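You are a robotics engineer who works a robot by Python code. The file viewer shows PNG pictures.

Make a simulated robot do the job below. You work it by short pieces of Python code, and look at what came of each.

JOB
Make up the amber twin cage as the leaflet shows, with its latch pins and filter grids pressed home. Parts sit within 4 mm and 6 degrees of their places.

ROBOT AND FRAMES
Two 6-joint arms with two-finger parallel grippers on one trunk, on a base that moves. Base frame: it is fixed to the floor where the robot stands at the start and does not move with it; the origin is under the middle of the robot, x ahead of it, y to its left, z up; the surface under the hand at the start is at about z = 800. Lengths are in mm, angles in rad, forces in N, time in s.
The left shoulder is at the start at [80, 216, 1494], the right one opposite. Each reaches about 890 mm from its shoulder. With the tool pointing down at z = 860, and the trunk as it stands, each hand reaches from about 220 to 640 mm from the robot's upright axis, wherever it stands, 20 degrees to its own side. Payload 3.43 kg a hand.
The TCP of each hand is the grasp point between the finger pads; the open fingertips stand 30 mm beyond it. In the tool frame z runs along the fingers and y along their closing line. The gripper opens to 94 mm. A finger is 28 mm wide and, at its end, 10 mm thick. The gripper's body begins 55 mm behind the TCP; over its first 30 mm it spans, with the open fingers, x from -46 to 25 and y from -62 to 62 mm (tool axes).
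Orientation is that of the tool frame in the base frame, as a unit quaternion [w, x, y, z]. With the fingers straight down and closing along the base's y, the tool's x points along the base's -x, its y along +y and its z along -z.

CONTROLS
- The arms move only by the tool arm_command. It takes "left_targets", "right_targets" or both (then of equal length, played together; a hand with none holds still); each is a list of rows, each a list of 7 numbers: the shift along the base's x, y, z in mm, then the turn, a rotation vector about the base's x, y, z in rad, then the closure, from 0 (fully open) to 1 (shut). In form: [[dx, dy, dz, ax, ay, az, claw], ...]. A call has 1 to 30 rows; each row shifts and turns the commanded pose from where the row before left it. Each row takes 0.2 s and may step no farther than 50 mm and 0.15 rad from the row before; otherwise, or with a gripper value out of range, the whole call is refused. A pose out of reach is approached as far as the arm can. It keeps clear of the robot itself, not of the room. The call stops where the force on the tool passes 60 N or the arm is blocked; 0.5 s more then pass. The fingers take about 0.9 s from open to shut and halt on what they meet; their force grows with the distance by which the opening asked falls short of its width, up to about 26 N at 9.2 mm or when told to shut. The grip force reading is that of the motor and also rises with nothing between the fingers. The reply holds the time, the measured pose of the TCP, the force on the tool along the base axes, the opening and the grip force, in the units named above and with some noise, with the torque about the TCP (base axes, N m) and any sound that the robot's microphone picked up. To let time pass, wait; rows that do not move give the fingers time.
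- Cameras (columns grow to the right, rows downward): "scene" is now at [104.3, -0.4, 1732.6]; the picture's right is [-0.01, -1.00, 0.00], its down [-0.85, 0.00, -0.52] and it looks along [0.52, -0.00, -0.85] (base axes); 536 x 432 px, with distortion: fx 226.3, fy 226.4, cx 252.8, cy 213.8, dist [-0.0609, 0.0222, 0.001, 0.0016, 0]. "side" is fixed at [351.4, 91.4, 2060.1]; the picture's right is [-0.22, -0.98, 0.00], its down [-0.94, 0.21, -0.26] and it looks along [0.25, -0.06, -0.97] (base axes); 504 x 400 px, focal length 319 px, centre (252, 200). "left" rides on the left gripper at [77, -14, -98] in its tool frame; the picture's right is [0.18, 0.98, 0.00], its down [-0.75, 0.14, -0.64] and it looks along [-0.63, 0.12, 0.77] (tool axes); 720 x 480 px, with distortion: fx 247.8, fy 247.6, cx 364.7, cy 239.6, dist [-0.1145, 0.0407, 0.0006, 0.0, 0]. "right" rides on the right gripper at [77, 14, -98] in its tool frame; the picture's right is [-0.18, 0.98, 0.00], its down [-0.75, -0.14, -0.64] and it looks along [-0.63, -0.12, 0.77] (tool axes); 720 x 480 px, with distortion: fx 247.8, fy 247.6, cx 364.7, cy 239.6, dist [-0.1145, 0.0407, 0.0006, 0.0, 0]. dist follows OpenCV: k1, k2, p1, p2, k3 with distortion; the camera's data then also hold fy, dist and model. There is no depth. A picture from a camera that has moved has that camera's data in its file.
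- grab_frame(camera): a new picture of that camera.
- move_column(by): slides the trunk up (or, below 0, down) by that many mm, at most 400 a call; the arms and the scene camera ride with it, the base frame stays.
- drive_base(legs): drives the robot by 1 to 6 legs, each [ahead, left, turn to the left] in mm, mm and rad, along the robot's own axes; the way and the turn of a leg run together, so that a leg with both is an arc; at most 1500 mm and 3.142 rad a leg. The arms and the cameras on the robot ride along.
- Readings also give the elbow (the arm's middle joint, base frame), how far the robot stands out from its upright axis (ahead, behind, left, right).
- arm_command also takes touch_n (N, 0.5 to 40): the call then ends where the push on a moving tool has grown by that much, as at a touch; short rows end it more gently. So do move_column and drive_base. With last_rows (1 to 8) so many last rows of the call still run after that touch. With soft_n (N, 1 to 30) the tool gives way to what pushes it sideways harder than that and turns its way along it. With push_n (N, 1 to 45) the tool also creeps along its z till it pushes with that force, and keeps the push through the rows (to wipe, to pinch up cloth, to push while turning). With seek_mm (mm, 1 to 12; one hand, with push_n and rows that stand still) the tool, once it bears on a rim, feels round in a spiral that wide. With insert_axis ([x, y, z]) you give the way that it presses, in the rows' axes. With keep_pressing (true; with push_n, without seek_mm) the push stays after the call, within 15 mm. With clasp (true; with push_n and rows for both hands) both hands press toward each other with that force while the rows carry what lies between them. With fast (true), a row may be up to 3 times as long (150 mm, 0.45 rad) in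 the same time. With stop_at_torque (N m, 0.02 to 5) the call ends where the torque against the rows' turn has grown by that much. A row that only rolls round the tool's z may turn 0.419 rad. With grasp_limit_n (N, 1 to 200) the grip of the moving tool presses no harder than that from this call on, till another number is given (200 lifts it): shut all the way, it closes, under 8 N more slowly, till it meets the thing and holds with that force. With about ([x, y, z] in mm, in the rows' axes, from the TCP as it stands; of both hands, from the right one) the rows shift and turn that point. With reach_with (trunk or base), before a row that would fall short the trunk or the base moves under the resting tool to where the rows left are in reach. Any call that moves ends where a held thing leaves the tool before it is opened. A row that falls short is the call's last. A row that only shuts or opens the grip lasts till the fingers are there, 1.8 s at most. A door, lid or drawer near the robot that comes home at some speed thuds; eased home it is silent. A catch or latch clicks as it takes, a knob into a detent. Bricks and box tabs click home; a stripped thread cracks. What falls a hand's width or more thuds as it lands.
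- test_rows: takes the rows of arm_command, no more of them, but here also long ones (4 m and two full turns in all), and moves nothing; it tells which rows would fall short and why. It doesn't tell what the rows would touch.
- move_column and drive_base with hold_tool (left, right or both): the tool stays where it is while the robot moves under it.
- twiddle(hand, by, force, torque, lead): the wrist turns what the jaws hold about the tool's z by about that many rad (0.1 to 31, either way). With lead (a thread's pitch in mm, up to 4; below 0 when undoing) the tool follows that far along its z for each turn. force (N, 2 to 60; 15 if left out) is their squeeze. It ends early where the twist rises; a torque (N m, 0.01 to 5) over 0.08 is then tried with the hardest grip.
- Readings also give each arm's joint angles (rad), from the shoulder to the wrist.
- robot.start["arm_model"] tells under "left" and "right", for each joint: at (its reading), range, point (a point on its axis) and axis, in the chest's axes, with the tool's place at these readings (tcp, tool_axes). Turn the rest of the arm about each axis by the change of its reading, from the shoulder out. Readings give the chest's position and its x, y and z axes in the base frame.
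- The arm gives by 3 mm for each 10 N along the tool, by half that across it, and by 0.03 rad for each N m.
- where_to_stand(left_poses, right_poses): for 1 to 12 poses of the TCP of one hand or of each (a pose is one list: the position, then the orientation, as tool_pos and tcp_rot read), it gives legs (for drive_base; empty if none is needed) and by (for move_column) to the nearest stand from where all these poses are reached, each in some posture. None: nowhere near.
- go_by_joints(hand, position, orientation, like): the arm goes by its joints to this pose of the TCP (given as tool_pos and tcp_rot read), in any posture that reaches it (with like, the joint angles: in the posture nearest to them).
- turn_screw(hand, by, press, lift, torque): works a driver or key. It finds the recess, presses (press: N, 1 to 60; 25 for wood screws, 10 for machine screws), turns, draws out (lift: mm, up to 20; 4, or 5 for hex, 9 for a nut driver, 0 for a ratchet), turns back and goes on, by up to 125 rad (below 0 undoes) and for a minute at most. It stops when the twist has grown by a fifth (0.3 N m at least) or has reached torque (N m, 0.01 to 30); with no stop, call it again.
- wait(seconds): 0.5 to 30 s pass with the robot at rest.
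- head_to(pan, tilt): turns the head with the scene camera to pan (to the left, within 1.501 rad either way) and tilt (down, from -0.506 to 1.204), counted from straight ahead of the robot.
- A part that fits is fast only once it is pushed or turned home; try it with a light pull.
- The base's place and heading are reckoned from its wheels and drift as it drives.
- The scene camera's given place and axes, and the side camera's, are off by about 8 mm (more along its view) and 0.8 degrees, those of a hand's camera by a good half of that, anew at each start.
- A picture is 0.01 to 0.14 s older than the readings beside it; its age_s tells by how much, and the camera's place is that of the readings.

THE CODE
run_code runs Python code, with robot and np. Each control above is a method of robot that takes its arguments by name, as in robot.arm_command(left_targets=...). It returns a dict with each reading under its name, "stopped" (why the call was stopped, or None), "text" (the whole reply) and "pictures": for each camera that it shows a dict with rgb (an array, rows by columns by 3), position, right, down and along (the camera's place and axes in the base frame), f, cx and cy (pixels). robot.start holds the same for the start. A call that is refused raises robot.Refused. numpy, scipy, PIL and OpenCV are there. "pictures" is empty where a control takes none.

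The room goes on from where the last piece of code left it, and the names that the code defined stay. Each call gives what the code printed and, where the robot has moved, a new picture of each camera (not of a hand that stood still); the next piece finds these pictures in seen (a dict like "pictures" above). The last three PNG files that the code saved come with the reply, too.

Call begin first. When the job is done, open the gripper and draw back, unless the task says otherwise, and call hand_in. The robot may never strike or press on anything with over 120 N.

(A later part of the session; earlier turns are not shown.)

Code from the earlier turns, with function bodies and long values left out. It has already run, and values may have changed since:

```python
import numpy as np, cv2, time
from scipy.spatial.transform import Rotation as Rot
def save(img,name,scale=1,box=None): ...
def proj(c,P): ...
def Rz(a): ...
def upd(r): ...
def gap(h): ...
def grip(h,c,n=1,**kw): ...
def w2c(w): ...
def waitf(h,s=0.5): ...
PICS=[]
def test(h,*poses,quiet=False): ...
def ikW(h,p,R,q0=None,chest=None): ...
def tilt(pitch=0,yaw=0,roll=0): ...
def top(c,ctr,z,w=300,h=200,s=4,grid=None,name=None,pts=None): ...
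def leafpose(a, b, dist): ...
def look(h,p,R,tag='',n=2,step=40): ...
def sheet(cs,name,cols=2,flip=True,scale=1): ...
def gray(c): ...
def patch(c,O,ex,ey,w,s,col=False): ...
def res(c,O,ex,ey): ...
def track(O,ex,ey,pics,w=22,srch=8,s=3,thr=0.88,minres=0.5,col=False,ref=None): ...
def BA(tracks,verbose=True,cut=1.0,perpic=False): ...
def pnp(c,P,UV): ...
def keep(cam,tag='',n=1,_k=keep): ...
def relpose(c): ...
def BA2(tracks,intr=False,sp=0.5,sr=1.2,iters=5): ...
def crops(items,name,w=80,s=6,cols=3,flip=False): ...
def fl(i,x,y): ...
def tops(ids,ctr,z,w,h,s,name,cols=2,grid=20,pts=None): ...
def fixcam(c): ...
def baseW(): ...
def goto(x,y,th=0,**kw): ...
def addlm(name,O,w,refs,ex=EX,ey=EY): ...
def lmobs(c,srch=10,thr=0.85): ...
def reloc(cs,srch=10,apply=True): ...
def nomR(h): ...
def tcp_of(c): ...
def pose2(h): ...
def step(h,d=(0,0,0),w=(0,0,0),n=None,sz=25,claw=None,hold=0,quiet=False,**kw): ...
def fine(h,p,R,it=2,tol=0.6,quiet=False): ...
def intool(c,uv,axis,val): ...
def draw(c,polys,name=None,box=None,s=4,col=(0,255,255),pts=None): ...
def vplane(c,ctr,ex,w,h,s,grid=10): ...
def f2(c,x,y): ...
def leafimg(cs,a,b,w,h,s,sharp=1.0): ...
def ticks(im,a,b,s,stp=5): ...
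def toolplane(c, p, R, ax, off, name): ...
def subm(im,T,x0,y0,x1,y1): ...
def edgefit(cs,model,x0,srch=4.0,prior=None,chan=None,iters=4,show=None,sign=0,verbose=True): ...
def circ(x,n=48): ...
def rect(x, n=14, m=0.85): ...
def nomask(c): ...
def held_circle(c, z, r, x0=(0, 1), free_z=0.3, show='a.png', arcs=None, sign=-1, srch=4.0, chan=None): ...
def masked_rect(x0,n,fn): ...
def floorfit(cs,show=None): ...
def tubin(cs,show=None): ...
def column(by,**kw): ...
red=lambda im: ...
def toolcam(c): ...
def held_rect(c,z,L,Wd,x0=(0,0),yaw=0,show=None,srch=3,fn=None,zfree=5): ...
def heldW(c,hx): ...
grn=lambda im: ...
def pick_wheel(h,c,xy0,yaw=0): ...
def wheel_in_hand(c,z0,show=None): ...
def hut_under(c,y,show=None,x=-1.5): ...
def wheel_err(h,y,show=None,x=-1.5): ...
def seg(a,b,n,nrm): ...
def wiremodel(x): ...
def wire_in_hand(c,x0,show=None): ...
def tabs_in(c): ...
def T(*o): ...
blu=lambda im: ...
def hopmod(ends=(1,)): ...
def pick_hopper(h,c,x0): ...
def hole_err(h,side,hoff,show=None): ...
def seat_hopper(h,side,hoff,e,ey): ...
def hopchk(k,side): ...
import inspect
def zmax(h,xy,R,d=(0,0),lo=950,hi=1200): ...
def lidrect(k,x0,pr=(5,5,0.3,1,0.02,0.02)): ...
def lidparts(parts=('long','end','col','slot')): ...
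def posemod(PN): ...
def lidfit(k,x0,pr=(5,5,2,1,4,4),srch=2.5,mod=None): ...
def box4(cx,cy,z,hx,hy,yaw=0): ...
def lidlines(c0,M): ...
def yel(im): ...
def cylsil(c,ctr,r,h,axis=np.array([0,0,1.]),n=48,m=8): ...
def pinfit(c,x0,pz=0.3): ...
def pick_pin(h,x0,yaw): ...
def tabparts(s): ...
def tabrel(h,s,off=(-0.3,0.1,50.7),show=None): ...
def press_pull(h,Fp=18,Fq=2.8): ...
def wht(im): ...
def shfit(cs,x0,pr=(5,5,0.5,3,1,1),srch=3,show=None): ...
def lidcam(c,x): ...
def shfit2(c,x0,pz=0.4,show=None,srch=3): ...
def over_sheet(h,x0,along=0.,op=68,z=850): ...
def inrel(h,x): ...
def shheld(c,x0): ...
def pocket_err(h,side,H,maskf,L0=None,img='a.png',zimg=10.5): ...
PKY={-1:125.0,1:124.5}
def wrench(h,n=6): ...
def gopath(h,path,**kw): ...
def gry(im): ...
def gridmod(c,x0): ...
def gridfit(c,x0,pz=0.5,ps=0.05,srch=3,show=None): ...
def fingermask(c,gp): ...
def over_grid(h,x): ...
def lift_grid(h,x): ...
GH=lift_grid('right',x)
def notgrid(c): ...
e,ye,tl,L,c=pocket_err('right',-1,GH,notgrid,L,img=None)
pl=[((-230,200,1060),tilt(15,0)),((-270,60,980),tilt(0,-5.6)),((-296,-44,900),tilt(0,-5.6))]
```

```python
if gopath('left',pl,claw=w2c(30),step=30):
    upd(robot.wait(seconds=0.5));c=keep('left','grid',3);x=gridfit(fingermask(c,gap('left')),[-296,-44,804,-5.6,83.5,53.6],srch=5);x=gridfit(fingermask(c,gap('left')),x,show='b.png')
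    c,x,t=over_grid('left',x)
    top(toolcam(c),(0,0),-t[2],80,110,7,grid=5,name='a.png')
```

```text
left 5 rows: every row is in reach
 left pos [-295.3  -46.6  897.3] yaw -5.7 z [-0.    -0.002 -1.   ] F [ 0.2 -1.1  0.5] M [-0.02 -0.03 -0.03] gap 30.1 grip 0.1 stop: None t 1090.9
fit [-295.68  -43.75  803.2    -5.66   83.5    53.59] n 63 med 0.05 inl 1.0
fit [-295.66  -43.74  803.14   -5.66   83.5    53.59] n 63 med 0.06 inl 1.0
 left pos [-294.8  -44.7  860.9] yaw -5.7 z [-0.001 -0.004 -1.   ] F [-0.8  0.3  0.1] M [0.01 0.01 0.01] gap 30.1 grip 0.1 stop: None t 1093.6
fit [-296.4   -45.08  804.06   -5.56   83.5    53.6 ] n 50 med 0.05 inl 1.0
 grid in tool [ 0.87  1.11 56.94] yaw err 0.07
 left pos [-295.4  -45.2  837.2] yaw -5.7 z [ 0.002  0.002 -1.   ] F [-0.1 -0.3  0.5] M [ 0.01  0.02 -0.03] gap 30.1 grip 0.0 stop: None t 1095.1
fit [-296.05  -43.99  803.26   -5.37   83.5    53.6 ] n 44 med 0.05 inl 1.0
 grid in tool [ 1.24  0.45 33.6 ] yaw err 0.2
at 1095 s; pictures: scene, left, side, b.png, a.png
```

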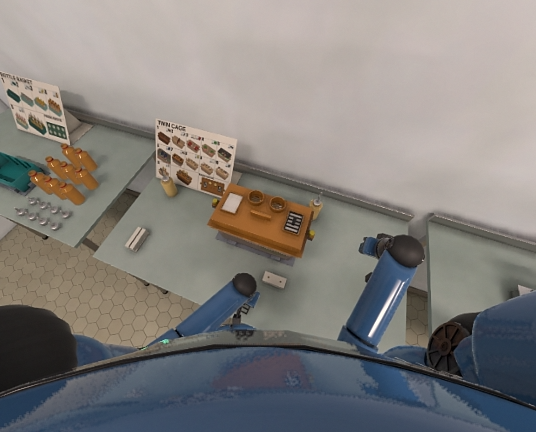

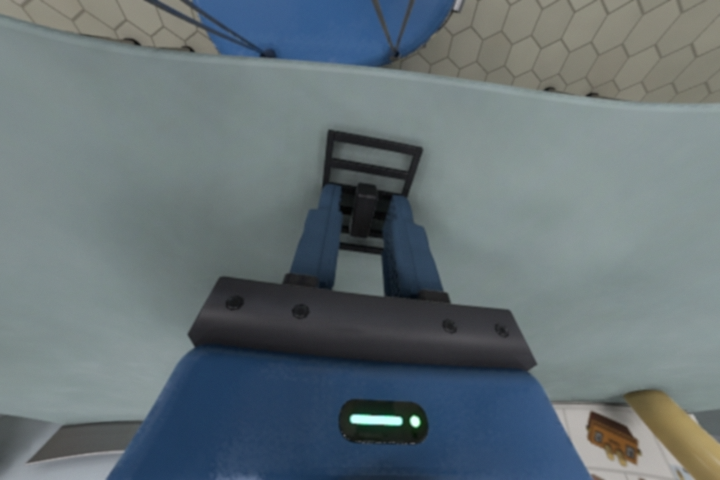

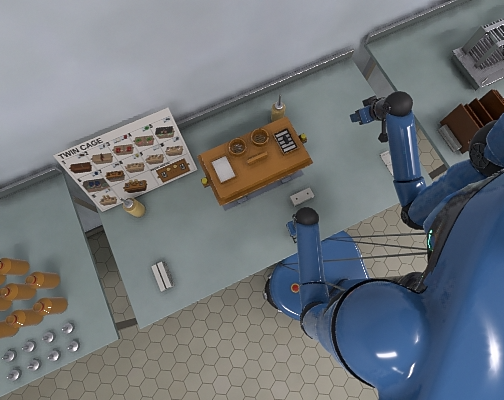

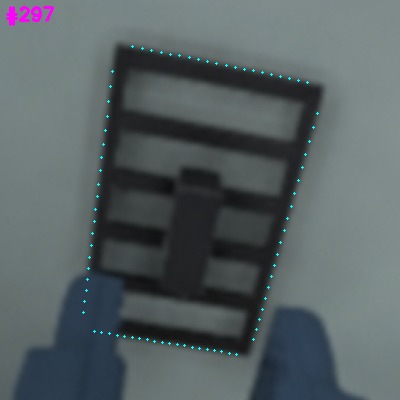

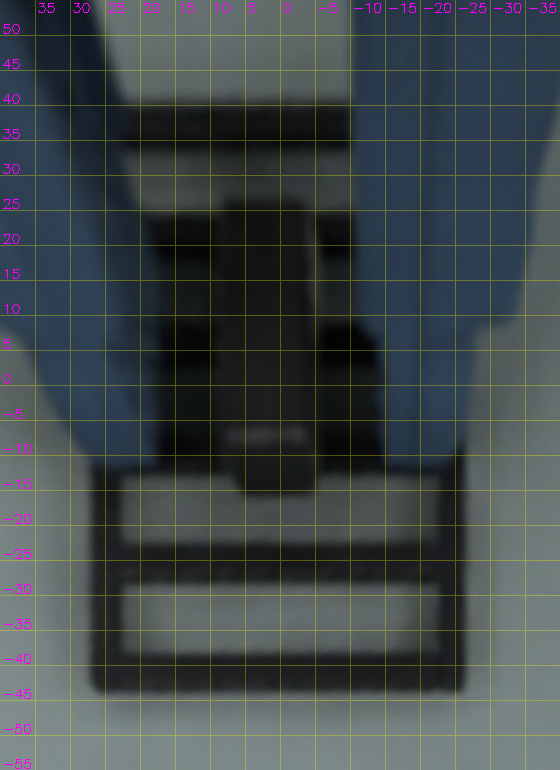

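```python
step('left',[-1.0,-0.3,-1.3],hold=2,touch_n=3,quiet=True)
GH=lift_grid('left',x);HAND='left'
path=[((-270,30,950),tilt(0,-3)),((-200,110,1036),tilt(0,0)),((-100,124,1040),tilt(0,0)),((0.3,123.8,1042),tilt(0,0))]
print(test('left',*path))
```

```text
grip left pos [-295.4  -45.8  834.9] yaw -5.7 z [ 0.002  0.002 -1.   ] F [ 0.2 -1.  -0.7] M [-0.02 -0.    0.  ] gap 11.0 grip 25.4 stop: None t 1096.7
wait left pos [-295.4  -45.8  834.9] yaw -5.7 z [ 0.002  0.002 -1.   ] F [ 0.1 -0.9  0.1] M [ 0.    0.01 -0.01] gap 10.9 grip 26.1 stop: None t 1097.2
fit [-295.52  -45.43  803.81   -5.53   83.5    53.61] n 45 med 0.04 inl 1.0
[-0.201  0.868 32.143] 0.06883183010249816
 left pos [-296.4  -45.6  875.1] yaw -5.7 z [ 0.002  0.002 -1.   ] F [ 0.3  0.8 -0.2] M [-0.01 -0.01 -0.02] gap 10.9 grip 26.6 stop: None t 1099.0
fit [  0.3    0.87 -32.17   0.06  83.5   53.6 ] n 45 med 0.05 inl 1.0
left 4 rows: every row is in reach
True
at 1100 s; pictures: scene, left, side, a.png
```

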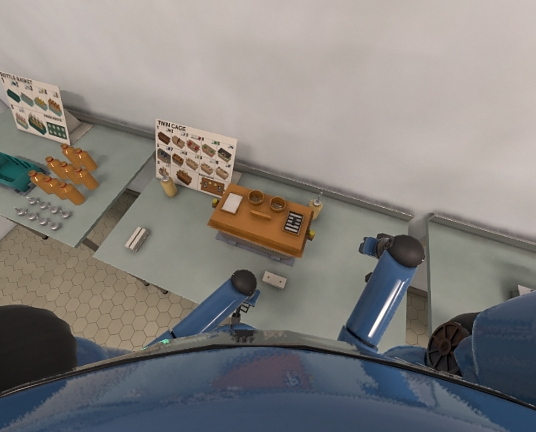

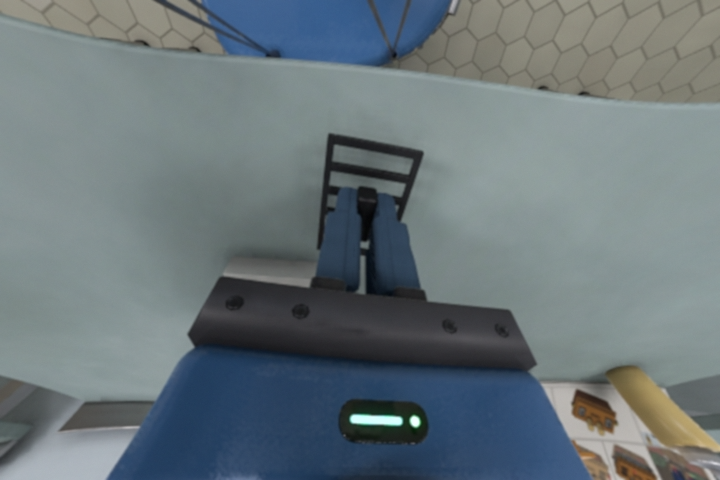

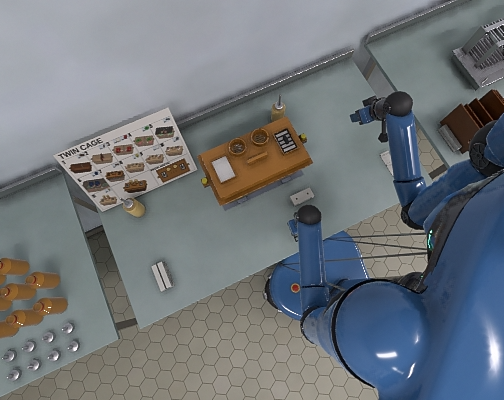

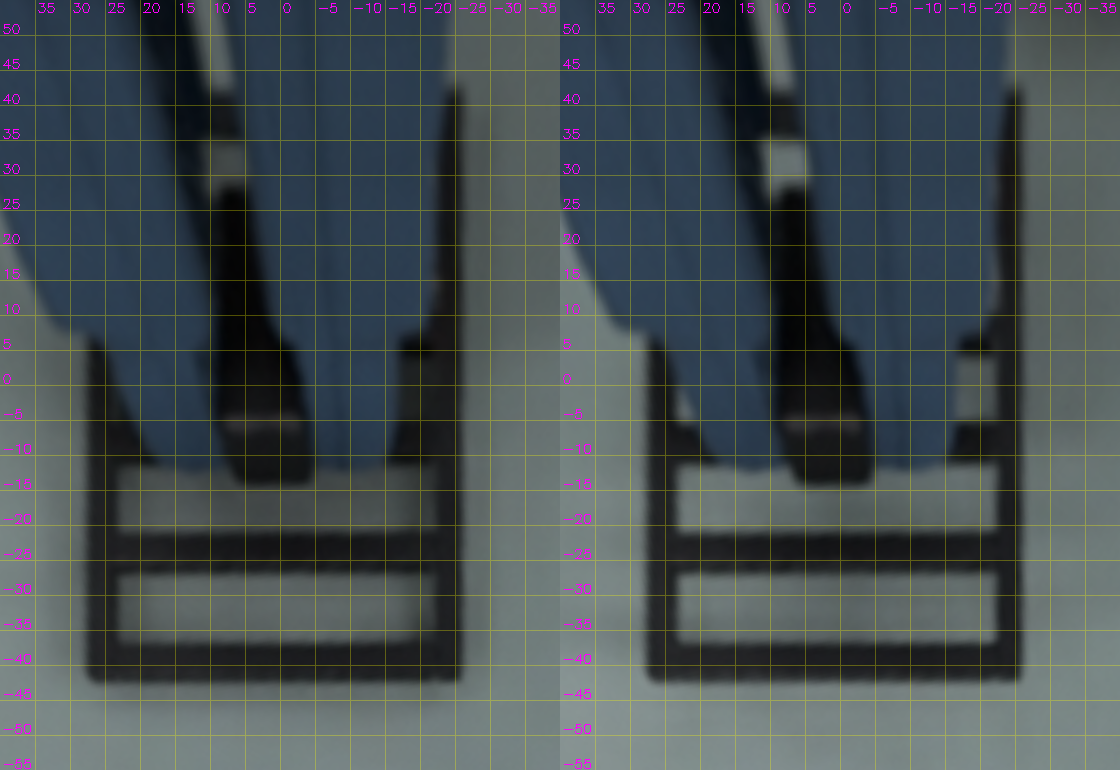

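```python
PKY[1]=124.8
if gopath('left',path,step=28):
    e,ye,tl,L,c=pocket_err('left',1,GH,notgrid)
    step('left',[-e[0],-e[1],-(e[2]-16.5)],w=[-tl[0]*0.6,-tl[1]*0.6,-np.radians(ye)],sz=3,touch_n=2.5,hold=2)
    e,ye,tl,L,c=pocket_err('left',1,GH,notgrid,L)
```

```text
left 4 rows: every row is in reach
 left pos [   0.6  122.6 1040.3] yaw -0.1 z [ 0.001 -0.004 -1.   ] F [-0.2 -0.1  0.4] M [0.04 0.   0.02] gap 10.9 grip 26.1 stop: None t 1105.2
fit [ -1.99  -0.53 980.53 -90.22  -6.57  -2.34] n 188 med 0.22 inl 0.88
held - pocket [ 0.49 -0.11 27.44] yaw err 0.2 tilt mrad [-1.4 -7.   0. ] tcp [  -1.3  123.4 1039.8] F [-0.1  0.4  0.6]
 left pos [  -0.1  125.1 1029.1] yaw -0.1 z [ 0.001 -0.004 -1.   ] F [-0.1  0.1  0.9] M [0.01 0.02 0.  ] gap 10.9 grip 26.0 stop: None t 1107.0
fit [ -1.44   0.45 981.16 -90.3   -5.61  -1.76] n 168 med 0.18 inl 0.95
held - pocket [ 0.62  0.96 17.24] yaw err 0.14 tilt mrad [-1.7 -7.4  0. ] tcp [  -0.5  125.5 1030.4] F [-0.2 -0.6 -0.4]
at 1108 s; pictures: scene, left, side, a.png
```

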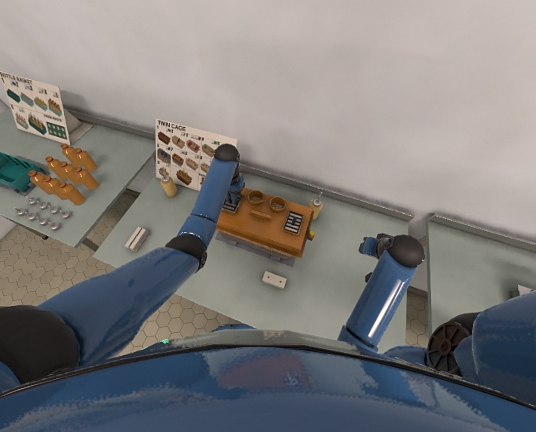

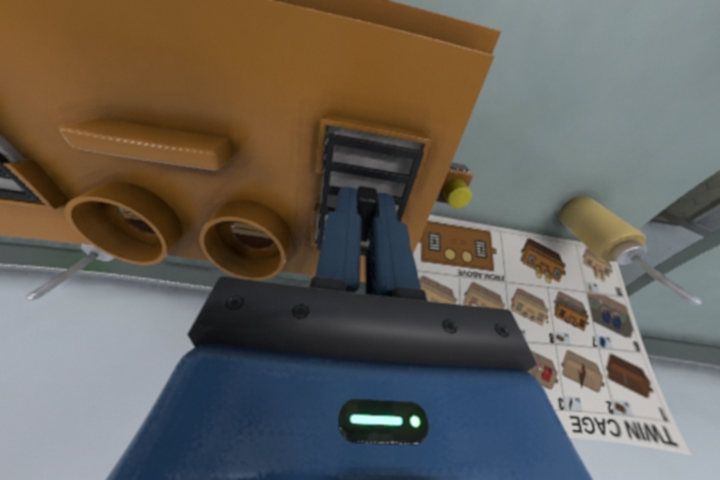

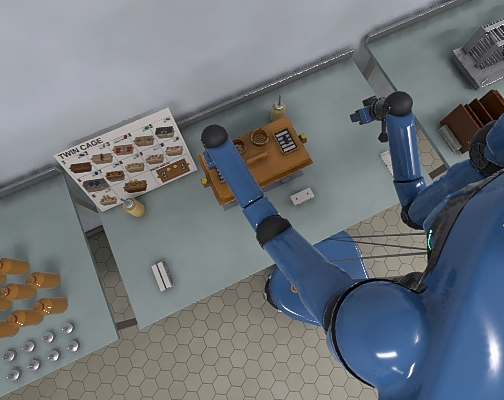

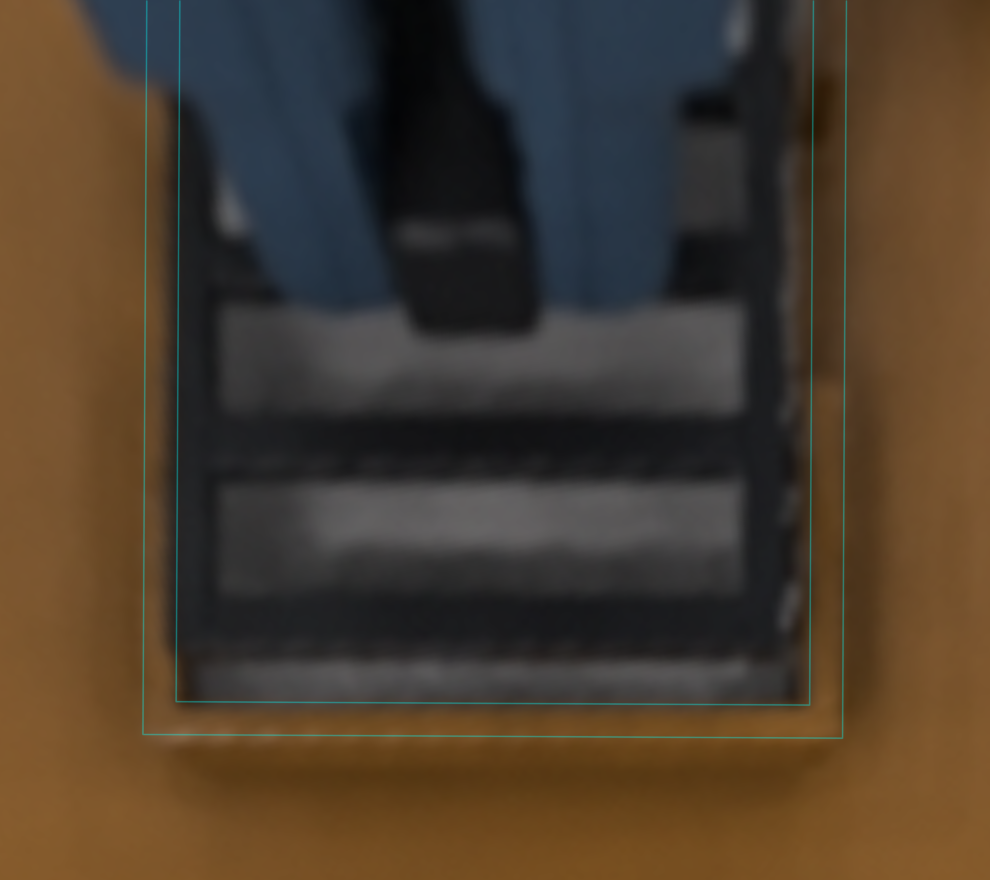

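```python
step('left',[-0.8*e[0],-0.8*e[1],-2],touch_n=2.5,hold=2,quiet=True)
e,ye,tl,L,c=pocket_err('left',1,GH,notgrid,L,img=None)
r=step('left',[-0.5*e[0],-0.5*e[1],-10],sz=0.8,touch_n=3);waitf('left')
e,ye,tl,L,c=pocket_err('left',1,GH,notgrid,L)
```

```text
fit [ -0.86  -0.66 980.86 -90.15  -2.78  -2.39] n 165 med 0.17 inl 0.92
held - pocket [ 0.42 -0.39 15.47] yaw err 0.13 tilt mrad [-3.  -4.1  0. ] tcp [  -0.5  123.1 1028.2] F [0.7 0.3 0.1]
 left pos [  -0.4  123.1 1020.9] yaw -0.1 z [ 0.002 -0.002 -1.   ] F [-0.3 -0.1  0.2] M [ 0.08  0.03 -0.02] gap 10.9 grip 26.0 stop: stopped in row 10 (left hand): the force on the tool changed by as much as was asked; the commanded pose now lies on the row's line, as far along as the tool got t 1111.3
   >> heard: snap
   >> stopped in row 10 (left hand): the force on the tool changed by as much as was asked; the commanded pose now lies on the row's line, as far along as the tool got
wait left pos [  -0.4  123.1 1020.9] yaw -0.1 z [ 0.002 -0.002 -1.   ] F [-0.9  0.2  0.9] M [ 0.08  0.06 -0.02] gap 10.9 grip 26.0 stop: None t 1111.8
fit [ -1.38   0.12 980.59 -90.22  -4.45  -0.69] n 140 med 0.18 inl 0.92
held - pocket [-0.58  0.12  9.4 ] yaw err 0.15 tilt mrad [-0.6 -4.8  0. ] tcp [  -1.8  124.2 1022.1] F [-1.5  2.6  0.5]
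at 1112 s; pictures: scene, left, side, a.png
```

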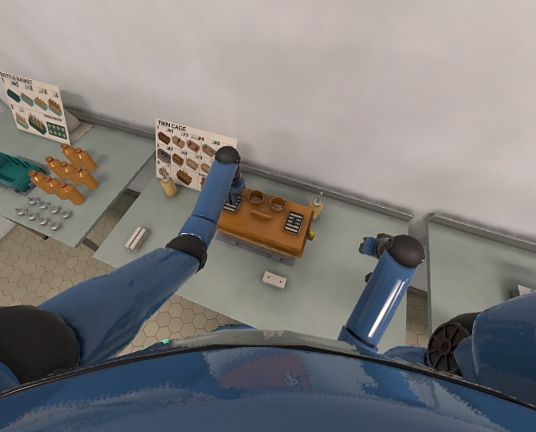

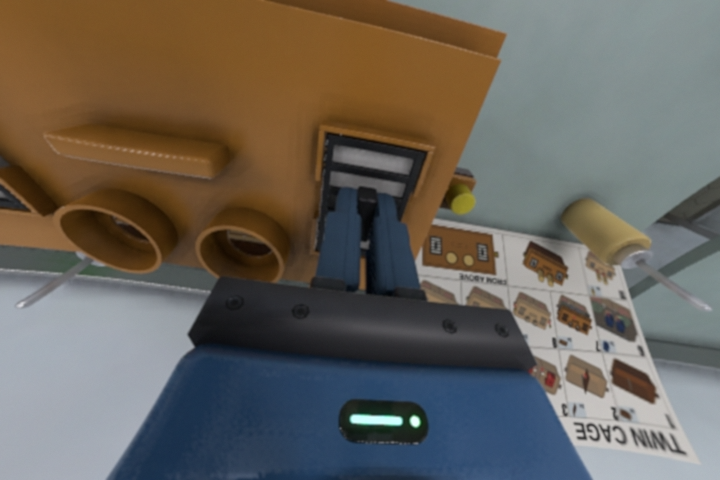

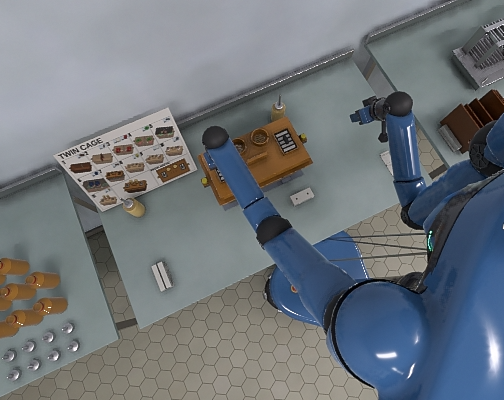

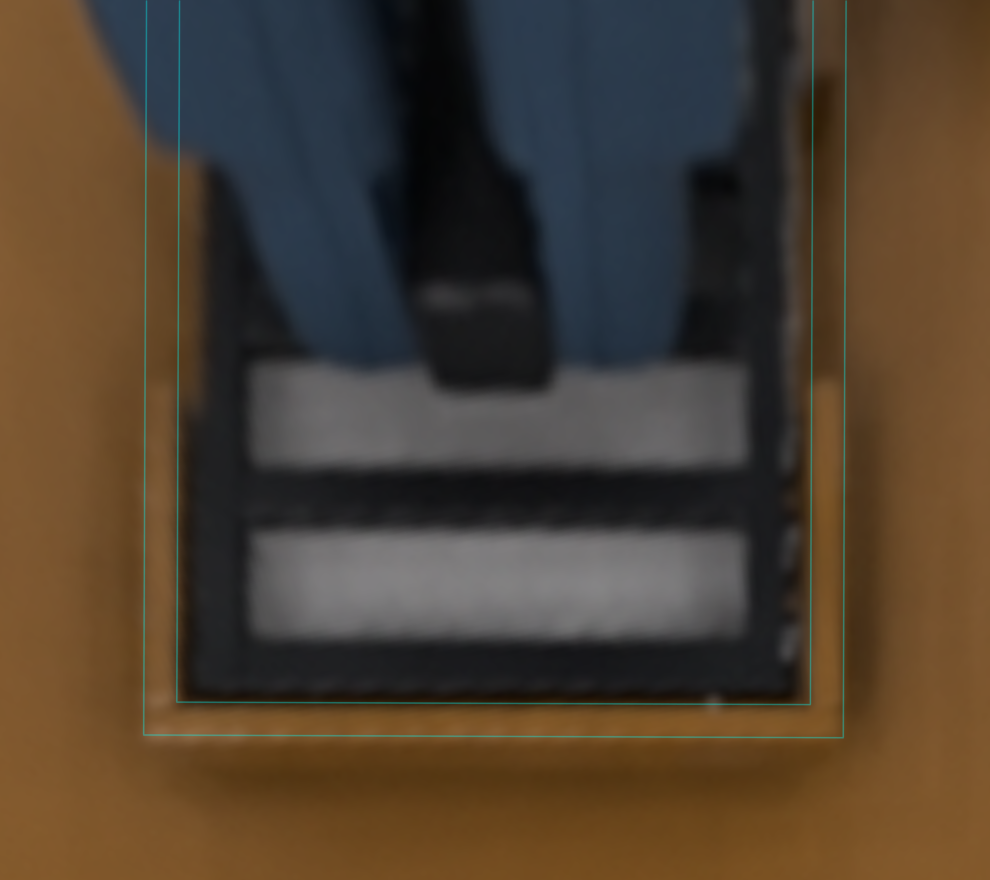

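```python
press_pull('left',18,1.8)
e,ye,tl,L,c=pocket_err('left',1,GH,notgrid,L,img=None)
step('left',[0,0,-1],hold=1,quiet=True);grip('left',w2c(32));step('left',[0,0,30],sz=6,touch_n=6)
gopath('left',[((-80,220,1075),tilt(15,15))],claw=0)
BK=[look('left',(-70,350,1000),tilt(45,45),'botL',n=3)]
grip('right',0)
BK+=[look('right',(60,-380,1000),tilt(30,40),'botR',n=3),look('right',(60,-330,930),tilt(50,35),'botR',n=3)]
print([k['id'] for k in BK if k is not None]);sheet([k for k in BK if k is not None],'a.png',cols=2)
```

```text
press [  -0.4  123.  1020.9] [-1.5  0.8  2.6] None
 press [  -0.3  123.  1020.9] [-2.1  1.9  5.6] None
 press [  -0.3  123.  1020.9] [-2.7  0.8  8.6] None
 press [  -0.3  123.  1020.9] [-2.1  0.3 11.7] None
 press [  -0.3  123.  1020.9] [-2.6  0.3 12.7] None
 press [  -0.3  123.  1020.9] [-3.4  2.9 16.3] None
 press [  -0.3  123.  1020.9] [-3.1  2.2 18.1] None
 eased [  -0.3  123.  1020.9] [-1.4  0.5  6.4]
 pull [  -0.3  123.  1020.9] [-2.   1.9  4.2] None
 pull [  -0.2  123.  1020.9] [-1.7  2.   5.4] None
 pull [  -0.   122.8 1020.9] [-0.7  2.2  3. ] None
 pull [  -0.   122.8 1020.9] [-0.7 -0.2  1. ] None
 pull [   1.3  124.8 1022.5] [-0.7  2.  -1.5] None
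 pull [   1.3  124.8 1022.5] [-1.2  1.3 -2.1] None
 back [   1.3  124.8 1022.5] [-1.2  0.2  2. ]
fit [ -1.14  -0.19 980.64 -90.34  -4.05  -0.86] n 143 med 0.17 inl 0.95
held - pocket [-0.68  0.11  9.43] yaw err 0.24 tilt mrad [-1.3 -5.4  0. ] tcp [  -1.4  123.9 1022.1] F [-1.6  0.7  2.9]
grip left pos [   0.9  122.2 1021.5] yaw -0.1 z [-0.005 -0.005 -1.   ] F [-0.6 -1.5  2.2] M [0.   0.01 0.  ] gap 31.9 grip 0.0 stop: None t 1125.1
 left pos [   0.8  122.6 1051.2] yaw -0.1 z [-0.002 -0.004 -1.   ] F [ 0.5 -0.1  0.5] M [-0.04 -0.01  0.02] gap 32.0 grip 0.1 stop: None t 1126.6
left 1 rows: every row is in reach
 left pos [ -81.1  220.9 1072.7] yaw 14.8 z [ 0.245  0.064 -0.967] F [-0.2 -0.  -0.7] M [-0.03  0.01 -0.02] gap 93.5 grip 0.0 stop: None t 1128.0
grip right pos [ -58.9 -382.  1071.3] yaw -0.1 z [ 0.419 -0.004 -0.908] F [-0.5  0.2 -0.3] M [-0.   -0.01  0.02] gap 93.8 grip 0.1 stop: None t 1131.3
[307, 308, 309]
at 1135 s; pictures: scene, right, left, side, a.png
```

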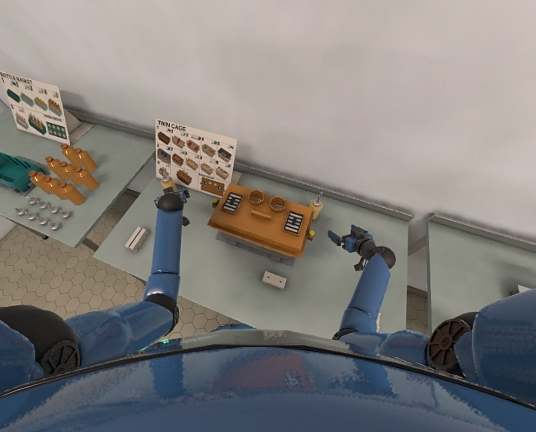

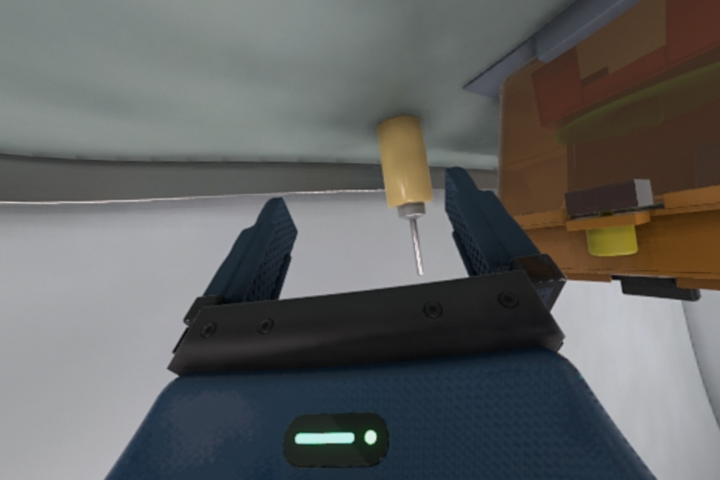

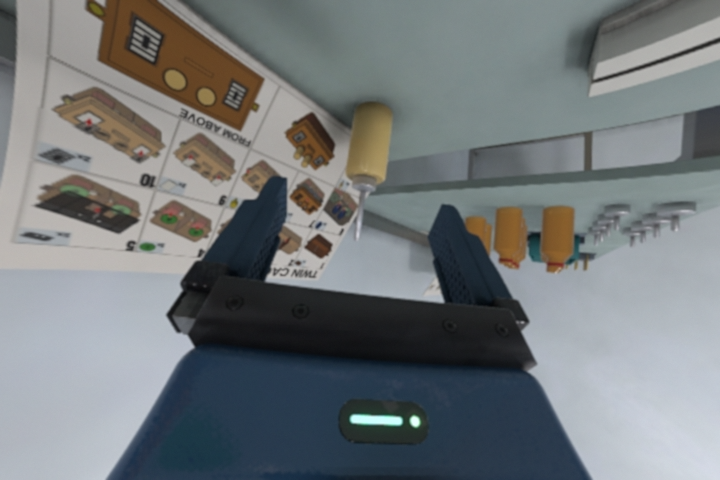

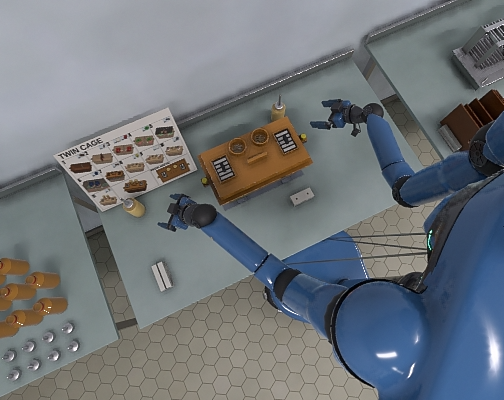

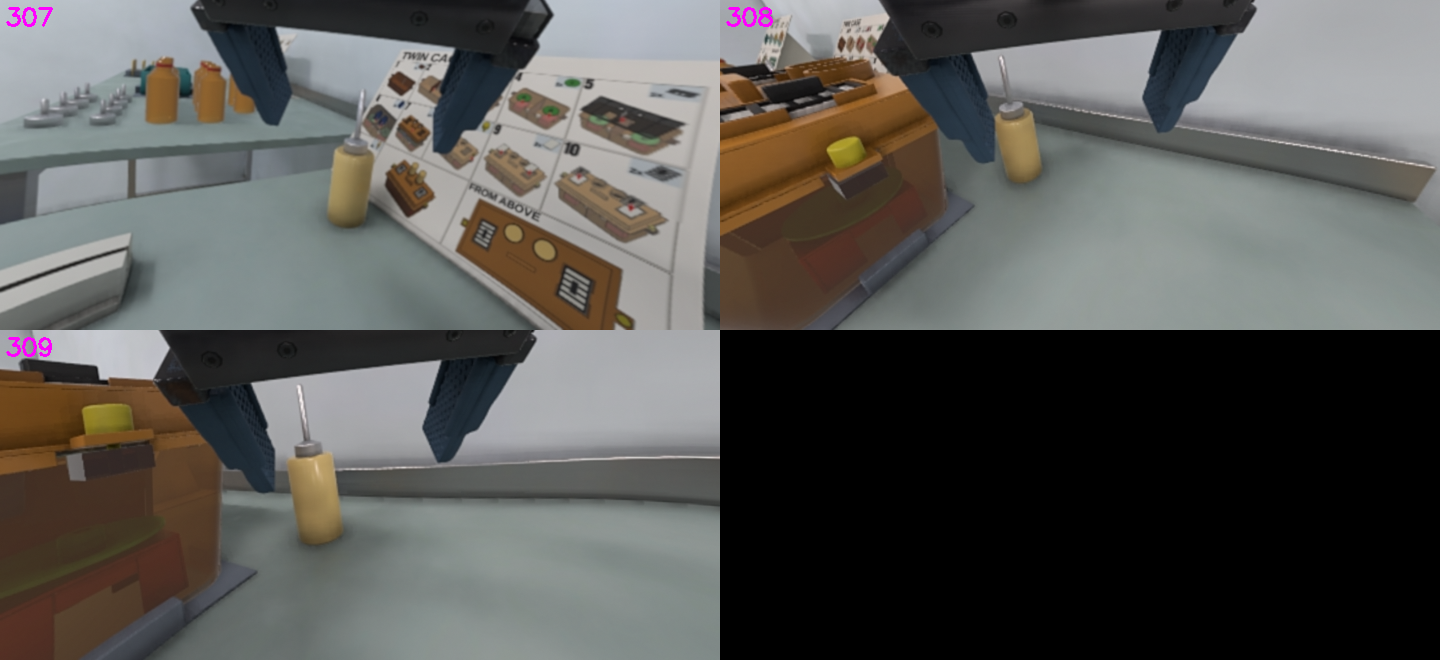

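```python
crops([(PICS[309],(410,200)),(PICS[229],(185,200)),(PICS[183],(185,270)),(PICS[307],(365,170))],'a.png',w=190,s=2.5.__int__()+1,cols=3)
PBR=T((309,420.5,274.5),(229,128,255),(183,90,390))
PBR2=T((309,411.5,213),(229,180,206),(183,193,259))
```

```text
[ 180.9 -195.6  985.2] [1.46, 1.66, 1.18]
[ 182.5 -195.4  912.4] [1.61, 0.67, 0.99]
at 1135 s; pictures: a.png
```

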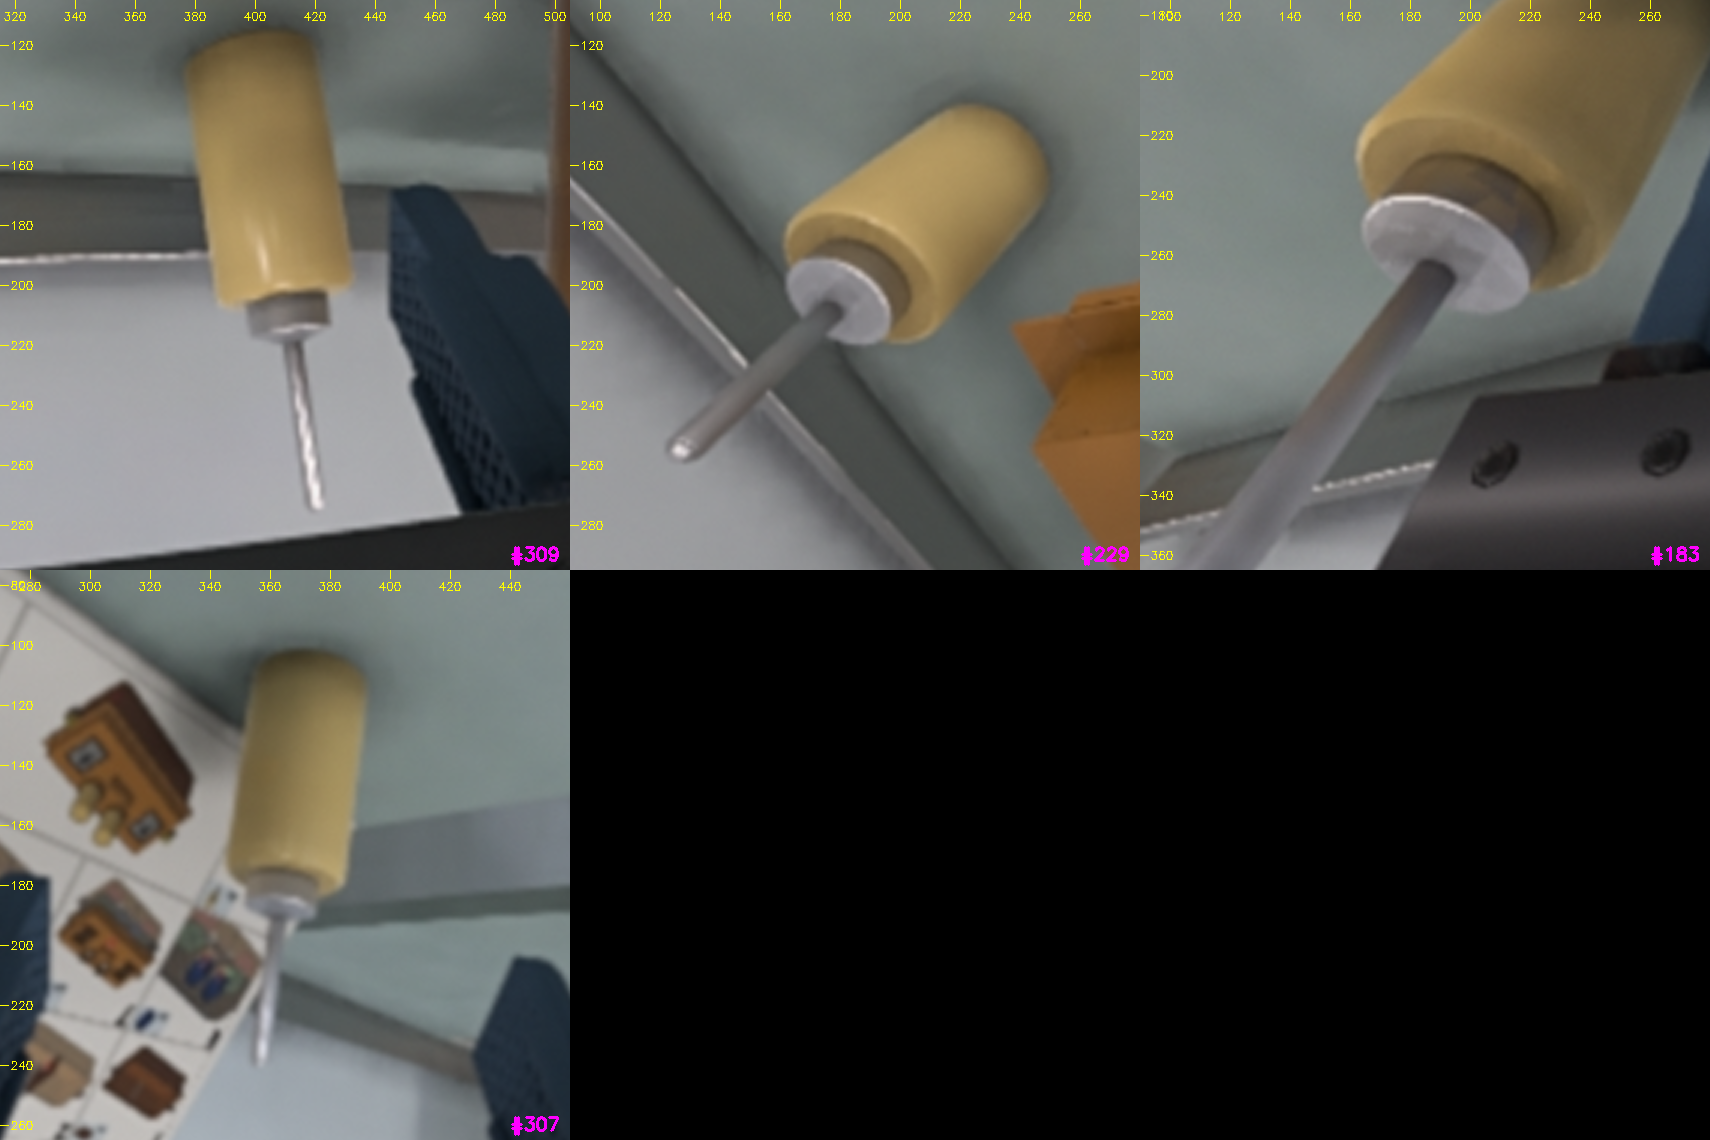

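```python
c=PICS[309];B=np.array([182,-195.3,895.]);v=B-c['position'];v[2]=0;v/=np.linalg.norm(v);ex=np.array([v[1],-v[0],0])
im1=vplane(c,B,ex,90,210,4.5,10)
crops([(PICS[251],(410,165)),(PICS[223+1],(640,215))],'b.png',w=160,s=4,cols=2)
PBL=T((307,356.5,239.5),(PICS[304]['id'],706,307),(285,407,203)) if False else None
for i in range(283,308):
    k=PICS[i]
    if k.get('cam')=='left' or np.allclose(k['f'],PICS[307]['f']):
        print(i,k['position'].round(0),proj(k,[70,497,985]).round(0))
save(im1,'a.png')
```

```text
283 [ -63.  139. 1136.] [1435.  109.]
284 [ -60.  141. 1125.] [1759.   96.]
285 [ -61.  141. 1120.] [1987.   81.]
286 [ -67.  142. 1136.] [1455.  117.]
287 [-157. -557. 1000.] [119849.  22039.]
288 [-156. -560.  962.] [307077.  61460.]
289 [-154. -561.  936.] [475794. 102283.]
290 [-156. -560.  937.] [445881.  96741.]
291 [-154. -563.  978.] [145091.  27579.]
292 [ -78. -109. 1141.] [21052. -2258.]
293 [ -74. -106. 1129.] [31802. -3293.]
294 [ -77. -110. 1128.] [31137. -3067.]
295 [ -76. -108. 1123.] [36567. -3448.]
296 [ -77. -109. 1123.] [36638. -3471.]
297 [-379.  -51. 1001.] [789. 553.]
298 [-380.  -52.  965.] [915. 671.]
299 [-380.  -51.  940.] [1015.  767.]
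300 [-381.  -53.  939.] [1021.  772.]
301 [-383.  -51.  979.] [827. 594.]
302 [ -85.  110. 1143.] [669. 302.]
303 [ -84.  112. 1134.] [680. 308.]
304 [ -84.  109. 1132.] [684. 311.]
305 [ -85.  110. 1126.] [687. 316.]
306 [ -85.  110. 1126.] [689. 315.]
307 [-152.  246. 1014.] [349. 239.]
at 1135 s; pictures: b.png, a.png
```

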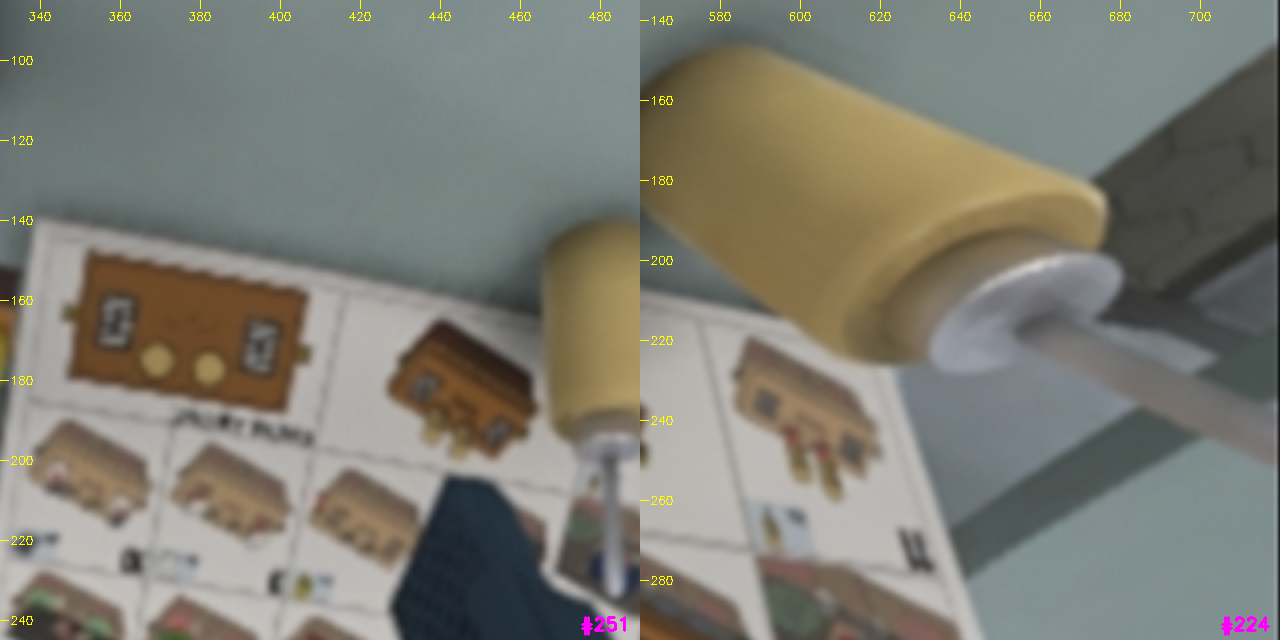

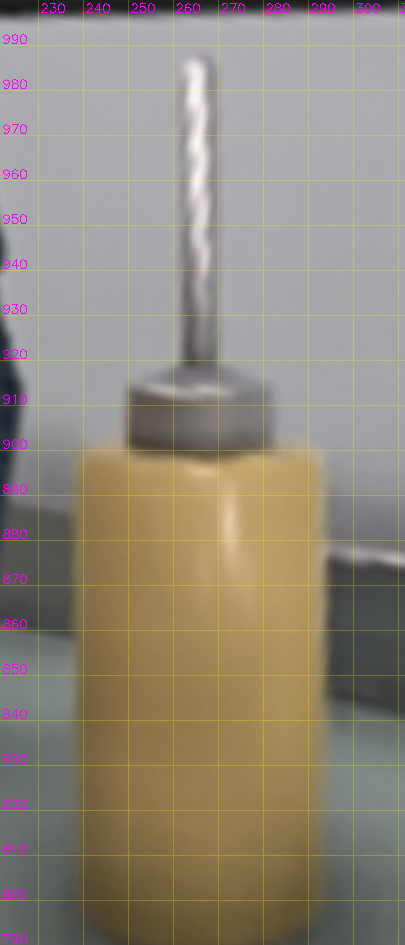

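```python
for j in robot.start['arm_model']['right']['joints'] if 'joints' in robot.start['arm_model']['right'] else robot.start['arm_model']['right'].items(): print(j)
def botmod(c,x0,ends=(1,1),zr=(0.08,0.92),n=16):
    """x: base centre (3), lean about X, Y (mrad), radius; outline as seen from camera c"""
    def mod(x):
        a=Rot.from_rotvec([x[3]/1000,x[4]/1000,0]).apply([0,0,1.]);b=np.array(x[:3]);r=x[5]
        v=c['position']-b;v=v-a*(v@a);d=np.linalg.norm(v);v/=d;t=np.cross(a,v);ca=r/d;sa=np.sqrt(1-ca*ca)
        zs=np.linspace(*zr,n)[:,None]*100*a;P=[];N=[]
        for s in(1,-1):
            nn=ca*v+s*sa*t;P.append(b+r*nn+zs);N.append(np.tile(nn,(n,1)))
        ang=np.linspace(-1.0,1.0,14);D=np.cos(ang)[:,None]*v+np.sin(ang)[:,None]*t
        if ends[0]: P.append(b+(r-0.8)*D+0.8*a);N.append(D)
        return np.vstack(P),np.vstack(N)
    return mod
def botfit(cs,x0,pr=(6,6,0.3,0.1,0.1,0.05),srch=4,show=None,**kw):
    return edgefit([nomask(cs)],botmod(cs,x0,**kw),list(x0),prior=list(pr),srch=srch,chan=yel,sign=-1,show=show)
for i in (309,308,229,236,180): botfit(PICS[i],[182,-195.3,800,0,0,27.5],pr=(6,6,0.3,0.1,0.1,2))
for i in (307,304,224,251,213): botfit(PICS[i],[67,503,800,0,0,27.5],pr=(9,9,0.3,0.1,0.1,2),srch=7)
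```

```text
('at', [-0.08412, 0.37385, 0.0, 1.63782, 0.0, -2.00992, 0.08412])
('range', [[-1.8675, 1.8675], [-1.15192, 2.16421], [0.0, 0.0], [0.03491, 2.56563], [-2.86234, 2.86234], [-2.00713, 2.00713], [-3.00197, 3.00197]])
('point', [[79.6, -215.7, 102.1], [79.6, -215.7, 0.2], [119.2, -212.3, -101.0], [245.9, -201.6, -323.6], [353.2, -192.6, -313.7], [547.8, -176.2, -221.5], [547.9, -176.2, -291.5]])
('axis', [[0.0003, 0.0, -1.0], [0.0841, -0.9965, 0.0], [0.0, 0.0, 0.0], [0.0841, -0.9965, 0.0], [0.9011, 0.076, 0.4269], [0.084, -0.9965, 0.0001], [0.0019, 0.0001, -1.0]])
('slides', [False, False, False, False, False, False, False])
('tcp', [548.2, -176.1, -426.5])
('tool_axes', [[-1.0, 0.0, -0.0019], [0.0, 1.0, 0.0001], [0.0019, 0.0001, -1.0]])
fit [ 182.28 -194.39  800.02   -0.     -0.     27.39] n 46 med 0.15 inl 1.0
fit [ 182.04 -195.32  800.01   -0.     -0.     27.42] n 46 med 0.18 inl 0.98
fit [ 181.96 -196.72  800.     -0.01   -0.     27.4 ] n 46 med 0.1 inl 1.0
fit [ 181.09 -195.41  800.     -0.01   -0.     27.38] n 46 med 0.08 inl 1.0
fit [ 183.57 -196.15  800.01   -0.      0.01   27.45] n 46 med 0.07 inl 1.0
fit [ 57.79 496.87 800.    -0.    -0.01  27.3 ] n 46 med 0.17 inl 0.96
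fit [ 56.3  516.67 800.01   0.    -0.    45.31] n 21 med 0.65 inl 0.48
fit [ 57.89 498.17 800.     0.     0.01  27.48] n 46 med 0.13 inl 0.93
fit [ 58.48 497.97 800.    -0.    -0.    27.28] n 46 med 0.34 inl 0.85
Traceback (most recent call last):
  File "code195", line 17, in <module>
    for i in (307,304,224,251,213): botfit(PICS[i],[67,503,800,0,0,27.5],pr=(9,9,0.3,0.1,0.1,2),srch=7)
                                    ~~~~~~^^^^^^^^^^^^^^^^^^^^^^^^^^^^^^^^^^^^^^^^^^^^^^^^^^^^^^^^^^^^^
  File "code195", line 15, in botfit
    return edgefit([nomask(cs)],botmod(cs,x0,**kw),list(x0),prior=list(pr),srch=srch,chan=yel,sign=-1,show=show)
IndexError: arrays used as indices must be of integer (or boolean) type
at 1135 s; pictures: none, as the robot has not moved
```

```python
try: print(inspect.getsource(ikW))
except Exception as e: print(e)
def toNow(p,R,B):
    b=baseW();M=Rz(b[2]-B[2]);return np.r_[b[:2],0]+M@(np.array(p,float)-[B[0],B[1],0]),M@R
B=(-690,0,0)
print(tilt(90,90,0).round(2),tilt(90,90,90).round(2))
def ikq(h,p,R,B):
    try: return ikW(h,*toNow(p,R,B))
    except Exception as e: return e
for roll in (0,45,90,-45,-90,180):
    print('R',roll,ikq('right',(-230,-18,1100),tilt(90,90,roll),B))
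    print('L',roll,ikq('left',(-230,18,1100),tilt(90,-90,roll),B))
```

```text
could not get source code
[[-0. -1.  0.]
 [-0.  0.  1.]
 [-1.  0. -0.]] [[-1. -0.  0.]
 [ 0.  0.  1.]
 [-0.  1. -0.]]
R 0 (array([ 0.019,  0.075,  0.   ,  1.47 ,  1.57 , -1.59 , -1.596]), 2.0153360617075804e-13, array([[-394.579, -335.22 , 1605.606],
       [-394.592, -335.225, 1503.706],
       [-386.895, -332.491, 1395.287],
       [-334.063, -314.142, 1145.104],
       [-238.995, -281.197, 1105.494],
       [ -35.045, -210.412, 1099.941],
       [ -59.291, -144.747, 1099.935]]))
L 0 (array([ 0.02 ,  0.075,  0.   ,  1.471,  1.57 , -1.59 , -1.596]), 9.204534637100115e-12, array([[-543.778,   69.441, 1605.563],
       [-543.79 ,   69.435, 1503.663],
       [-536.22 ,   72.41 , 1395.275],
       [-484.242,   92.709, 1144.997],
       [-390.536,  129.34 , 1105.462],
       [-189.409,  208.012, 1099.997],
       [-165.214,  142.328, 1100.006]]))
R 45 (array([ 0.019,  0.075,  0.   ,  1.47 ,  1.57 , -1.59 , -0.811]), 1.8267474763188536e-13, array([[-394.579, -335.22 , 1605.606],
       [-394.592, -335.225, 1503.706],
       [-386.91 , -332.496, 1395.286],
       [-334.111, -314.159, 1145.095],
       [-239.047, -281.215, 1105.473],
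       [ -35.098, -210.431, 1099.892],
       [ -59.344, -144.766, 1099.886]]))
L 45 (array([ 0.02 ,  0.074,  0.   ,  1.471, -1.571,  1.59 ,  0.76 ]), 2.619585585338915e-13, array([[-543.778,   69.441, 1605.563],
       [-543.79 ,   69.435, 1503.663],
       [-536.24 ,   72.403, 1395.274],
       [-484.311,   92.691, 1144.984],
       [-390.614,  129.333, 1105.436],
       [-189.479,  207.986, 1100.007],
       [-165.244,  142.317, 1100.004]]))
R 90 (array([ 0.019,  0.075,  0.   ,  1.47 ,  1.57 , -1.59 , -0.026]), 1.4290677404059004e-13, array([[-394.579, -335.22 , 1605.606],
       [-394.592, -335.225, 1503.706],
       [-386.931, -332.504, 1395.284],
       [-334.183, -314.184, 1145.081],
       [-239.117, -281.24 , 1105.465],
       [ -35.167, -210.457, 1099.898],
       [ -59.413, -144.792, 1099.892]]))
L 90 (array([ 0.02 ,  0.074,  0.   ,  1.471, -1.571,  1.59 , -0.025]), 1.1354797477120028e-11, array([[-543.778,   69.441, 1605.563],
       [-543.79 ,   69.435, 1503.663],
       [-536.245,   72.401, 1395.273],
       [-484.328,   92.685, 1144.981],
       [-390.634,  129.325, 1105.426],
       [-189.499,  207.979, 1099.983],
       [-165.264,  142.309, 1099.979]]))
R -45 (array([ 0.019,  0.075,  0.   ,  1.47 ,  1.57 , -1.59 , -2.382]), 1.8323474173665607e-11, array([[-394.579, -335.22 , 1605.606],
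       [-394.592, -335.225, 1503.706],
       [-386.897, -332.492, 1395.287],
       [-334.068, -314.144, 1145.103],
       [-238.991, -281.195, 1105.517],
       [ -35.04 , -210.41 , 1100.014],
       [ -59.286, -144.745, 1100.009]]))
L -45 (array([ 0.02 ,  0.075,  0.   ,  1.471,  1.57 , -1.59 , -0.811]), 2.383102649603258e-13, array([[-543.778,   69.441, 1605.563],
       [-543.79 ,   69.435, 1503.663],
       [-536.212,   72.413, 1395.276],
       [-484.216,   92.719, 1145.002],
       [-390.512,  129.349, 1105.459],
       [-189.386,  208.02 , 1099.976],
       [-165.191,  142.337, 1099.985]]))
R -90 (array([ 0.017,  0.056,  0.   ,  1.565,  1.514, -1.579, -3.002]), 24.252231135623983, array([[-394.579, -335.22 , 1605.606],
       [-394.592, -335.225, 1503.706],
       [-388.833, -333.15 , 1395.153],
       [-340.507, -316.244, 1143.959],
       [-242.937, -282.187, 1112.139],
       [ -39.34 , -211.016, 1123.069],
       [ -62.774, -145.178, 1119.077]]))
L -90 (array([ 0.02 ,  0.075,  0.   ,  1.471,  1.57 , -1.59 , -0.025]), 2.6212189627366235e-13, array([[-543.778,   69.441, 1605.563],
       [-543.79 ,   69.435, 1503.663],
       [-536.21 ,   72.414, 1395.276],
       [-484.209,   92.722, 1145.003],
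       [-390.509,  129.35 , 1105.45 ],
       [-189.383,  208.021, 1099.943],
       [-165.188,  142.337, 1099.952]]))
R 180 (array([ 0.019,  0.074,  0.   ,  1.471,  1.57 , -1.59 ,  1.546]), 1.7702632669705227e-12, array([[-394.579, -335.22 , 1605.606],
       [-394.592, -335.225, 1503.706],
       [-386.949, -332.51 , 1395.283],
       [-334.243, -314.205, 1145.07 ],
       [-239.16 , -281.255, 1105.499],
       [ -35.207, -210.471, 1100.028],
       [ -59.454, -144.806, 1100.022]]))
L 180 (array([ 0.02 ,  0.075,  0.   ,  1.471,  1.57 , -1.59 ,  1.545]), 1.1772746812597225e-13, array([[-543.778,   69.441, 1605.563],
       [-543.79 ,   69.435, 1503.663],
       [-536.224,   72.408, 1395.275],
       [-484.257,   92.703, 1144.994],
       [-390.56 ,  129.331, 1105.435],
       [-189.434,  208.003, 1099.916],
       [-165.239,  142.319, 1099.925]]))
at 1135 s; pictures: none, as the robot has not moved
```

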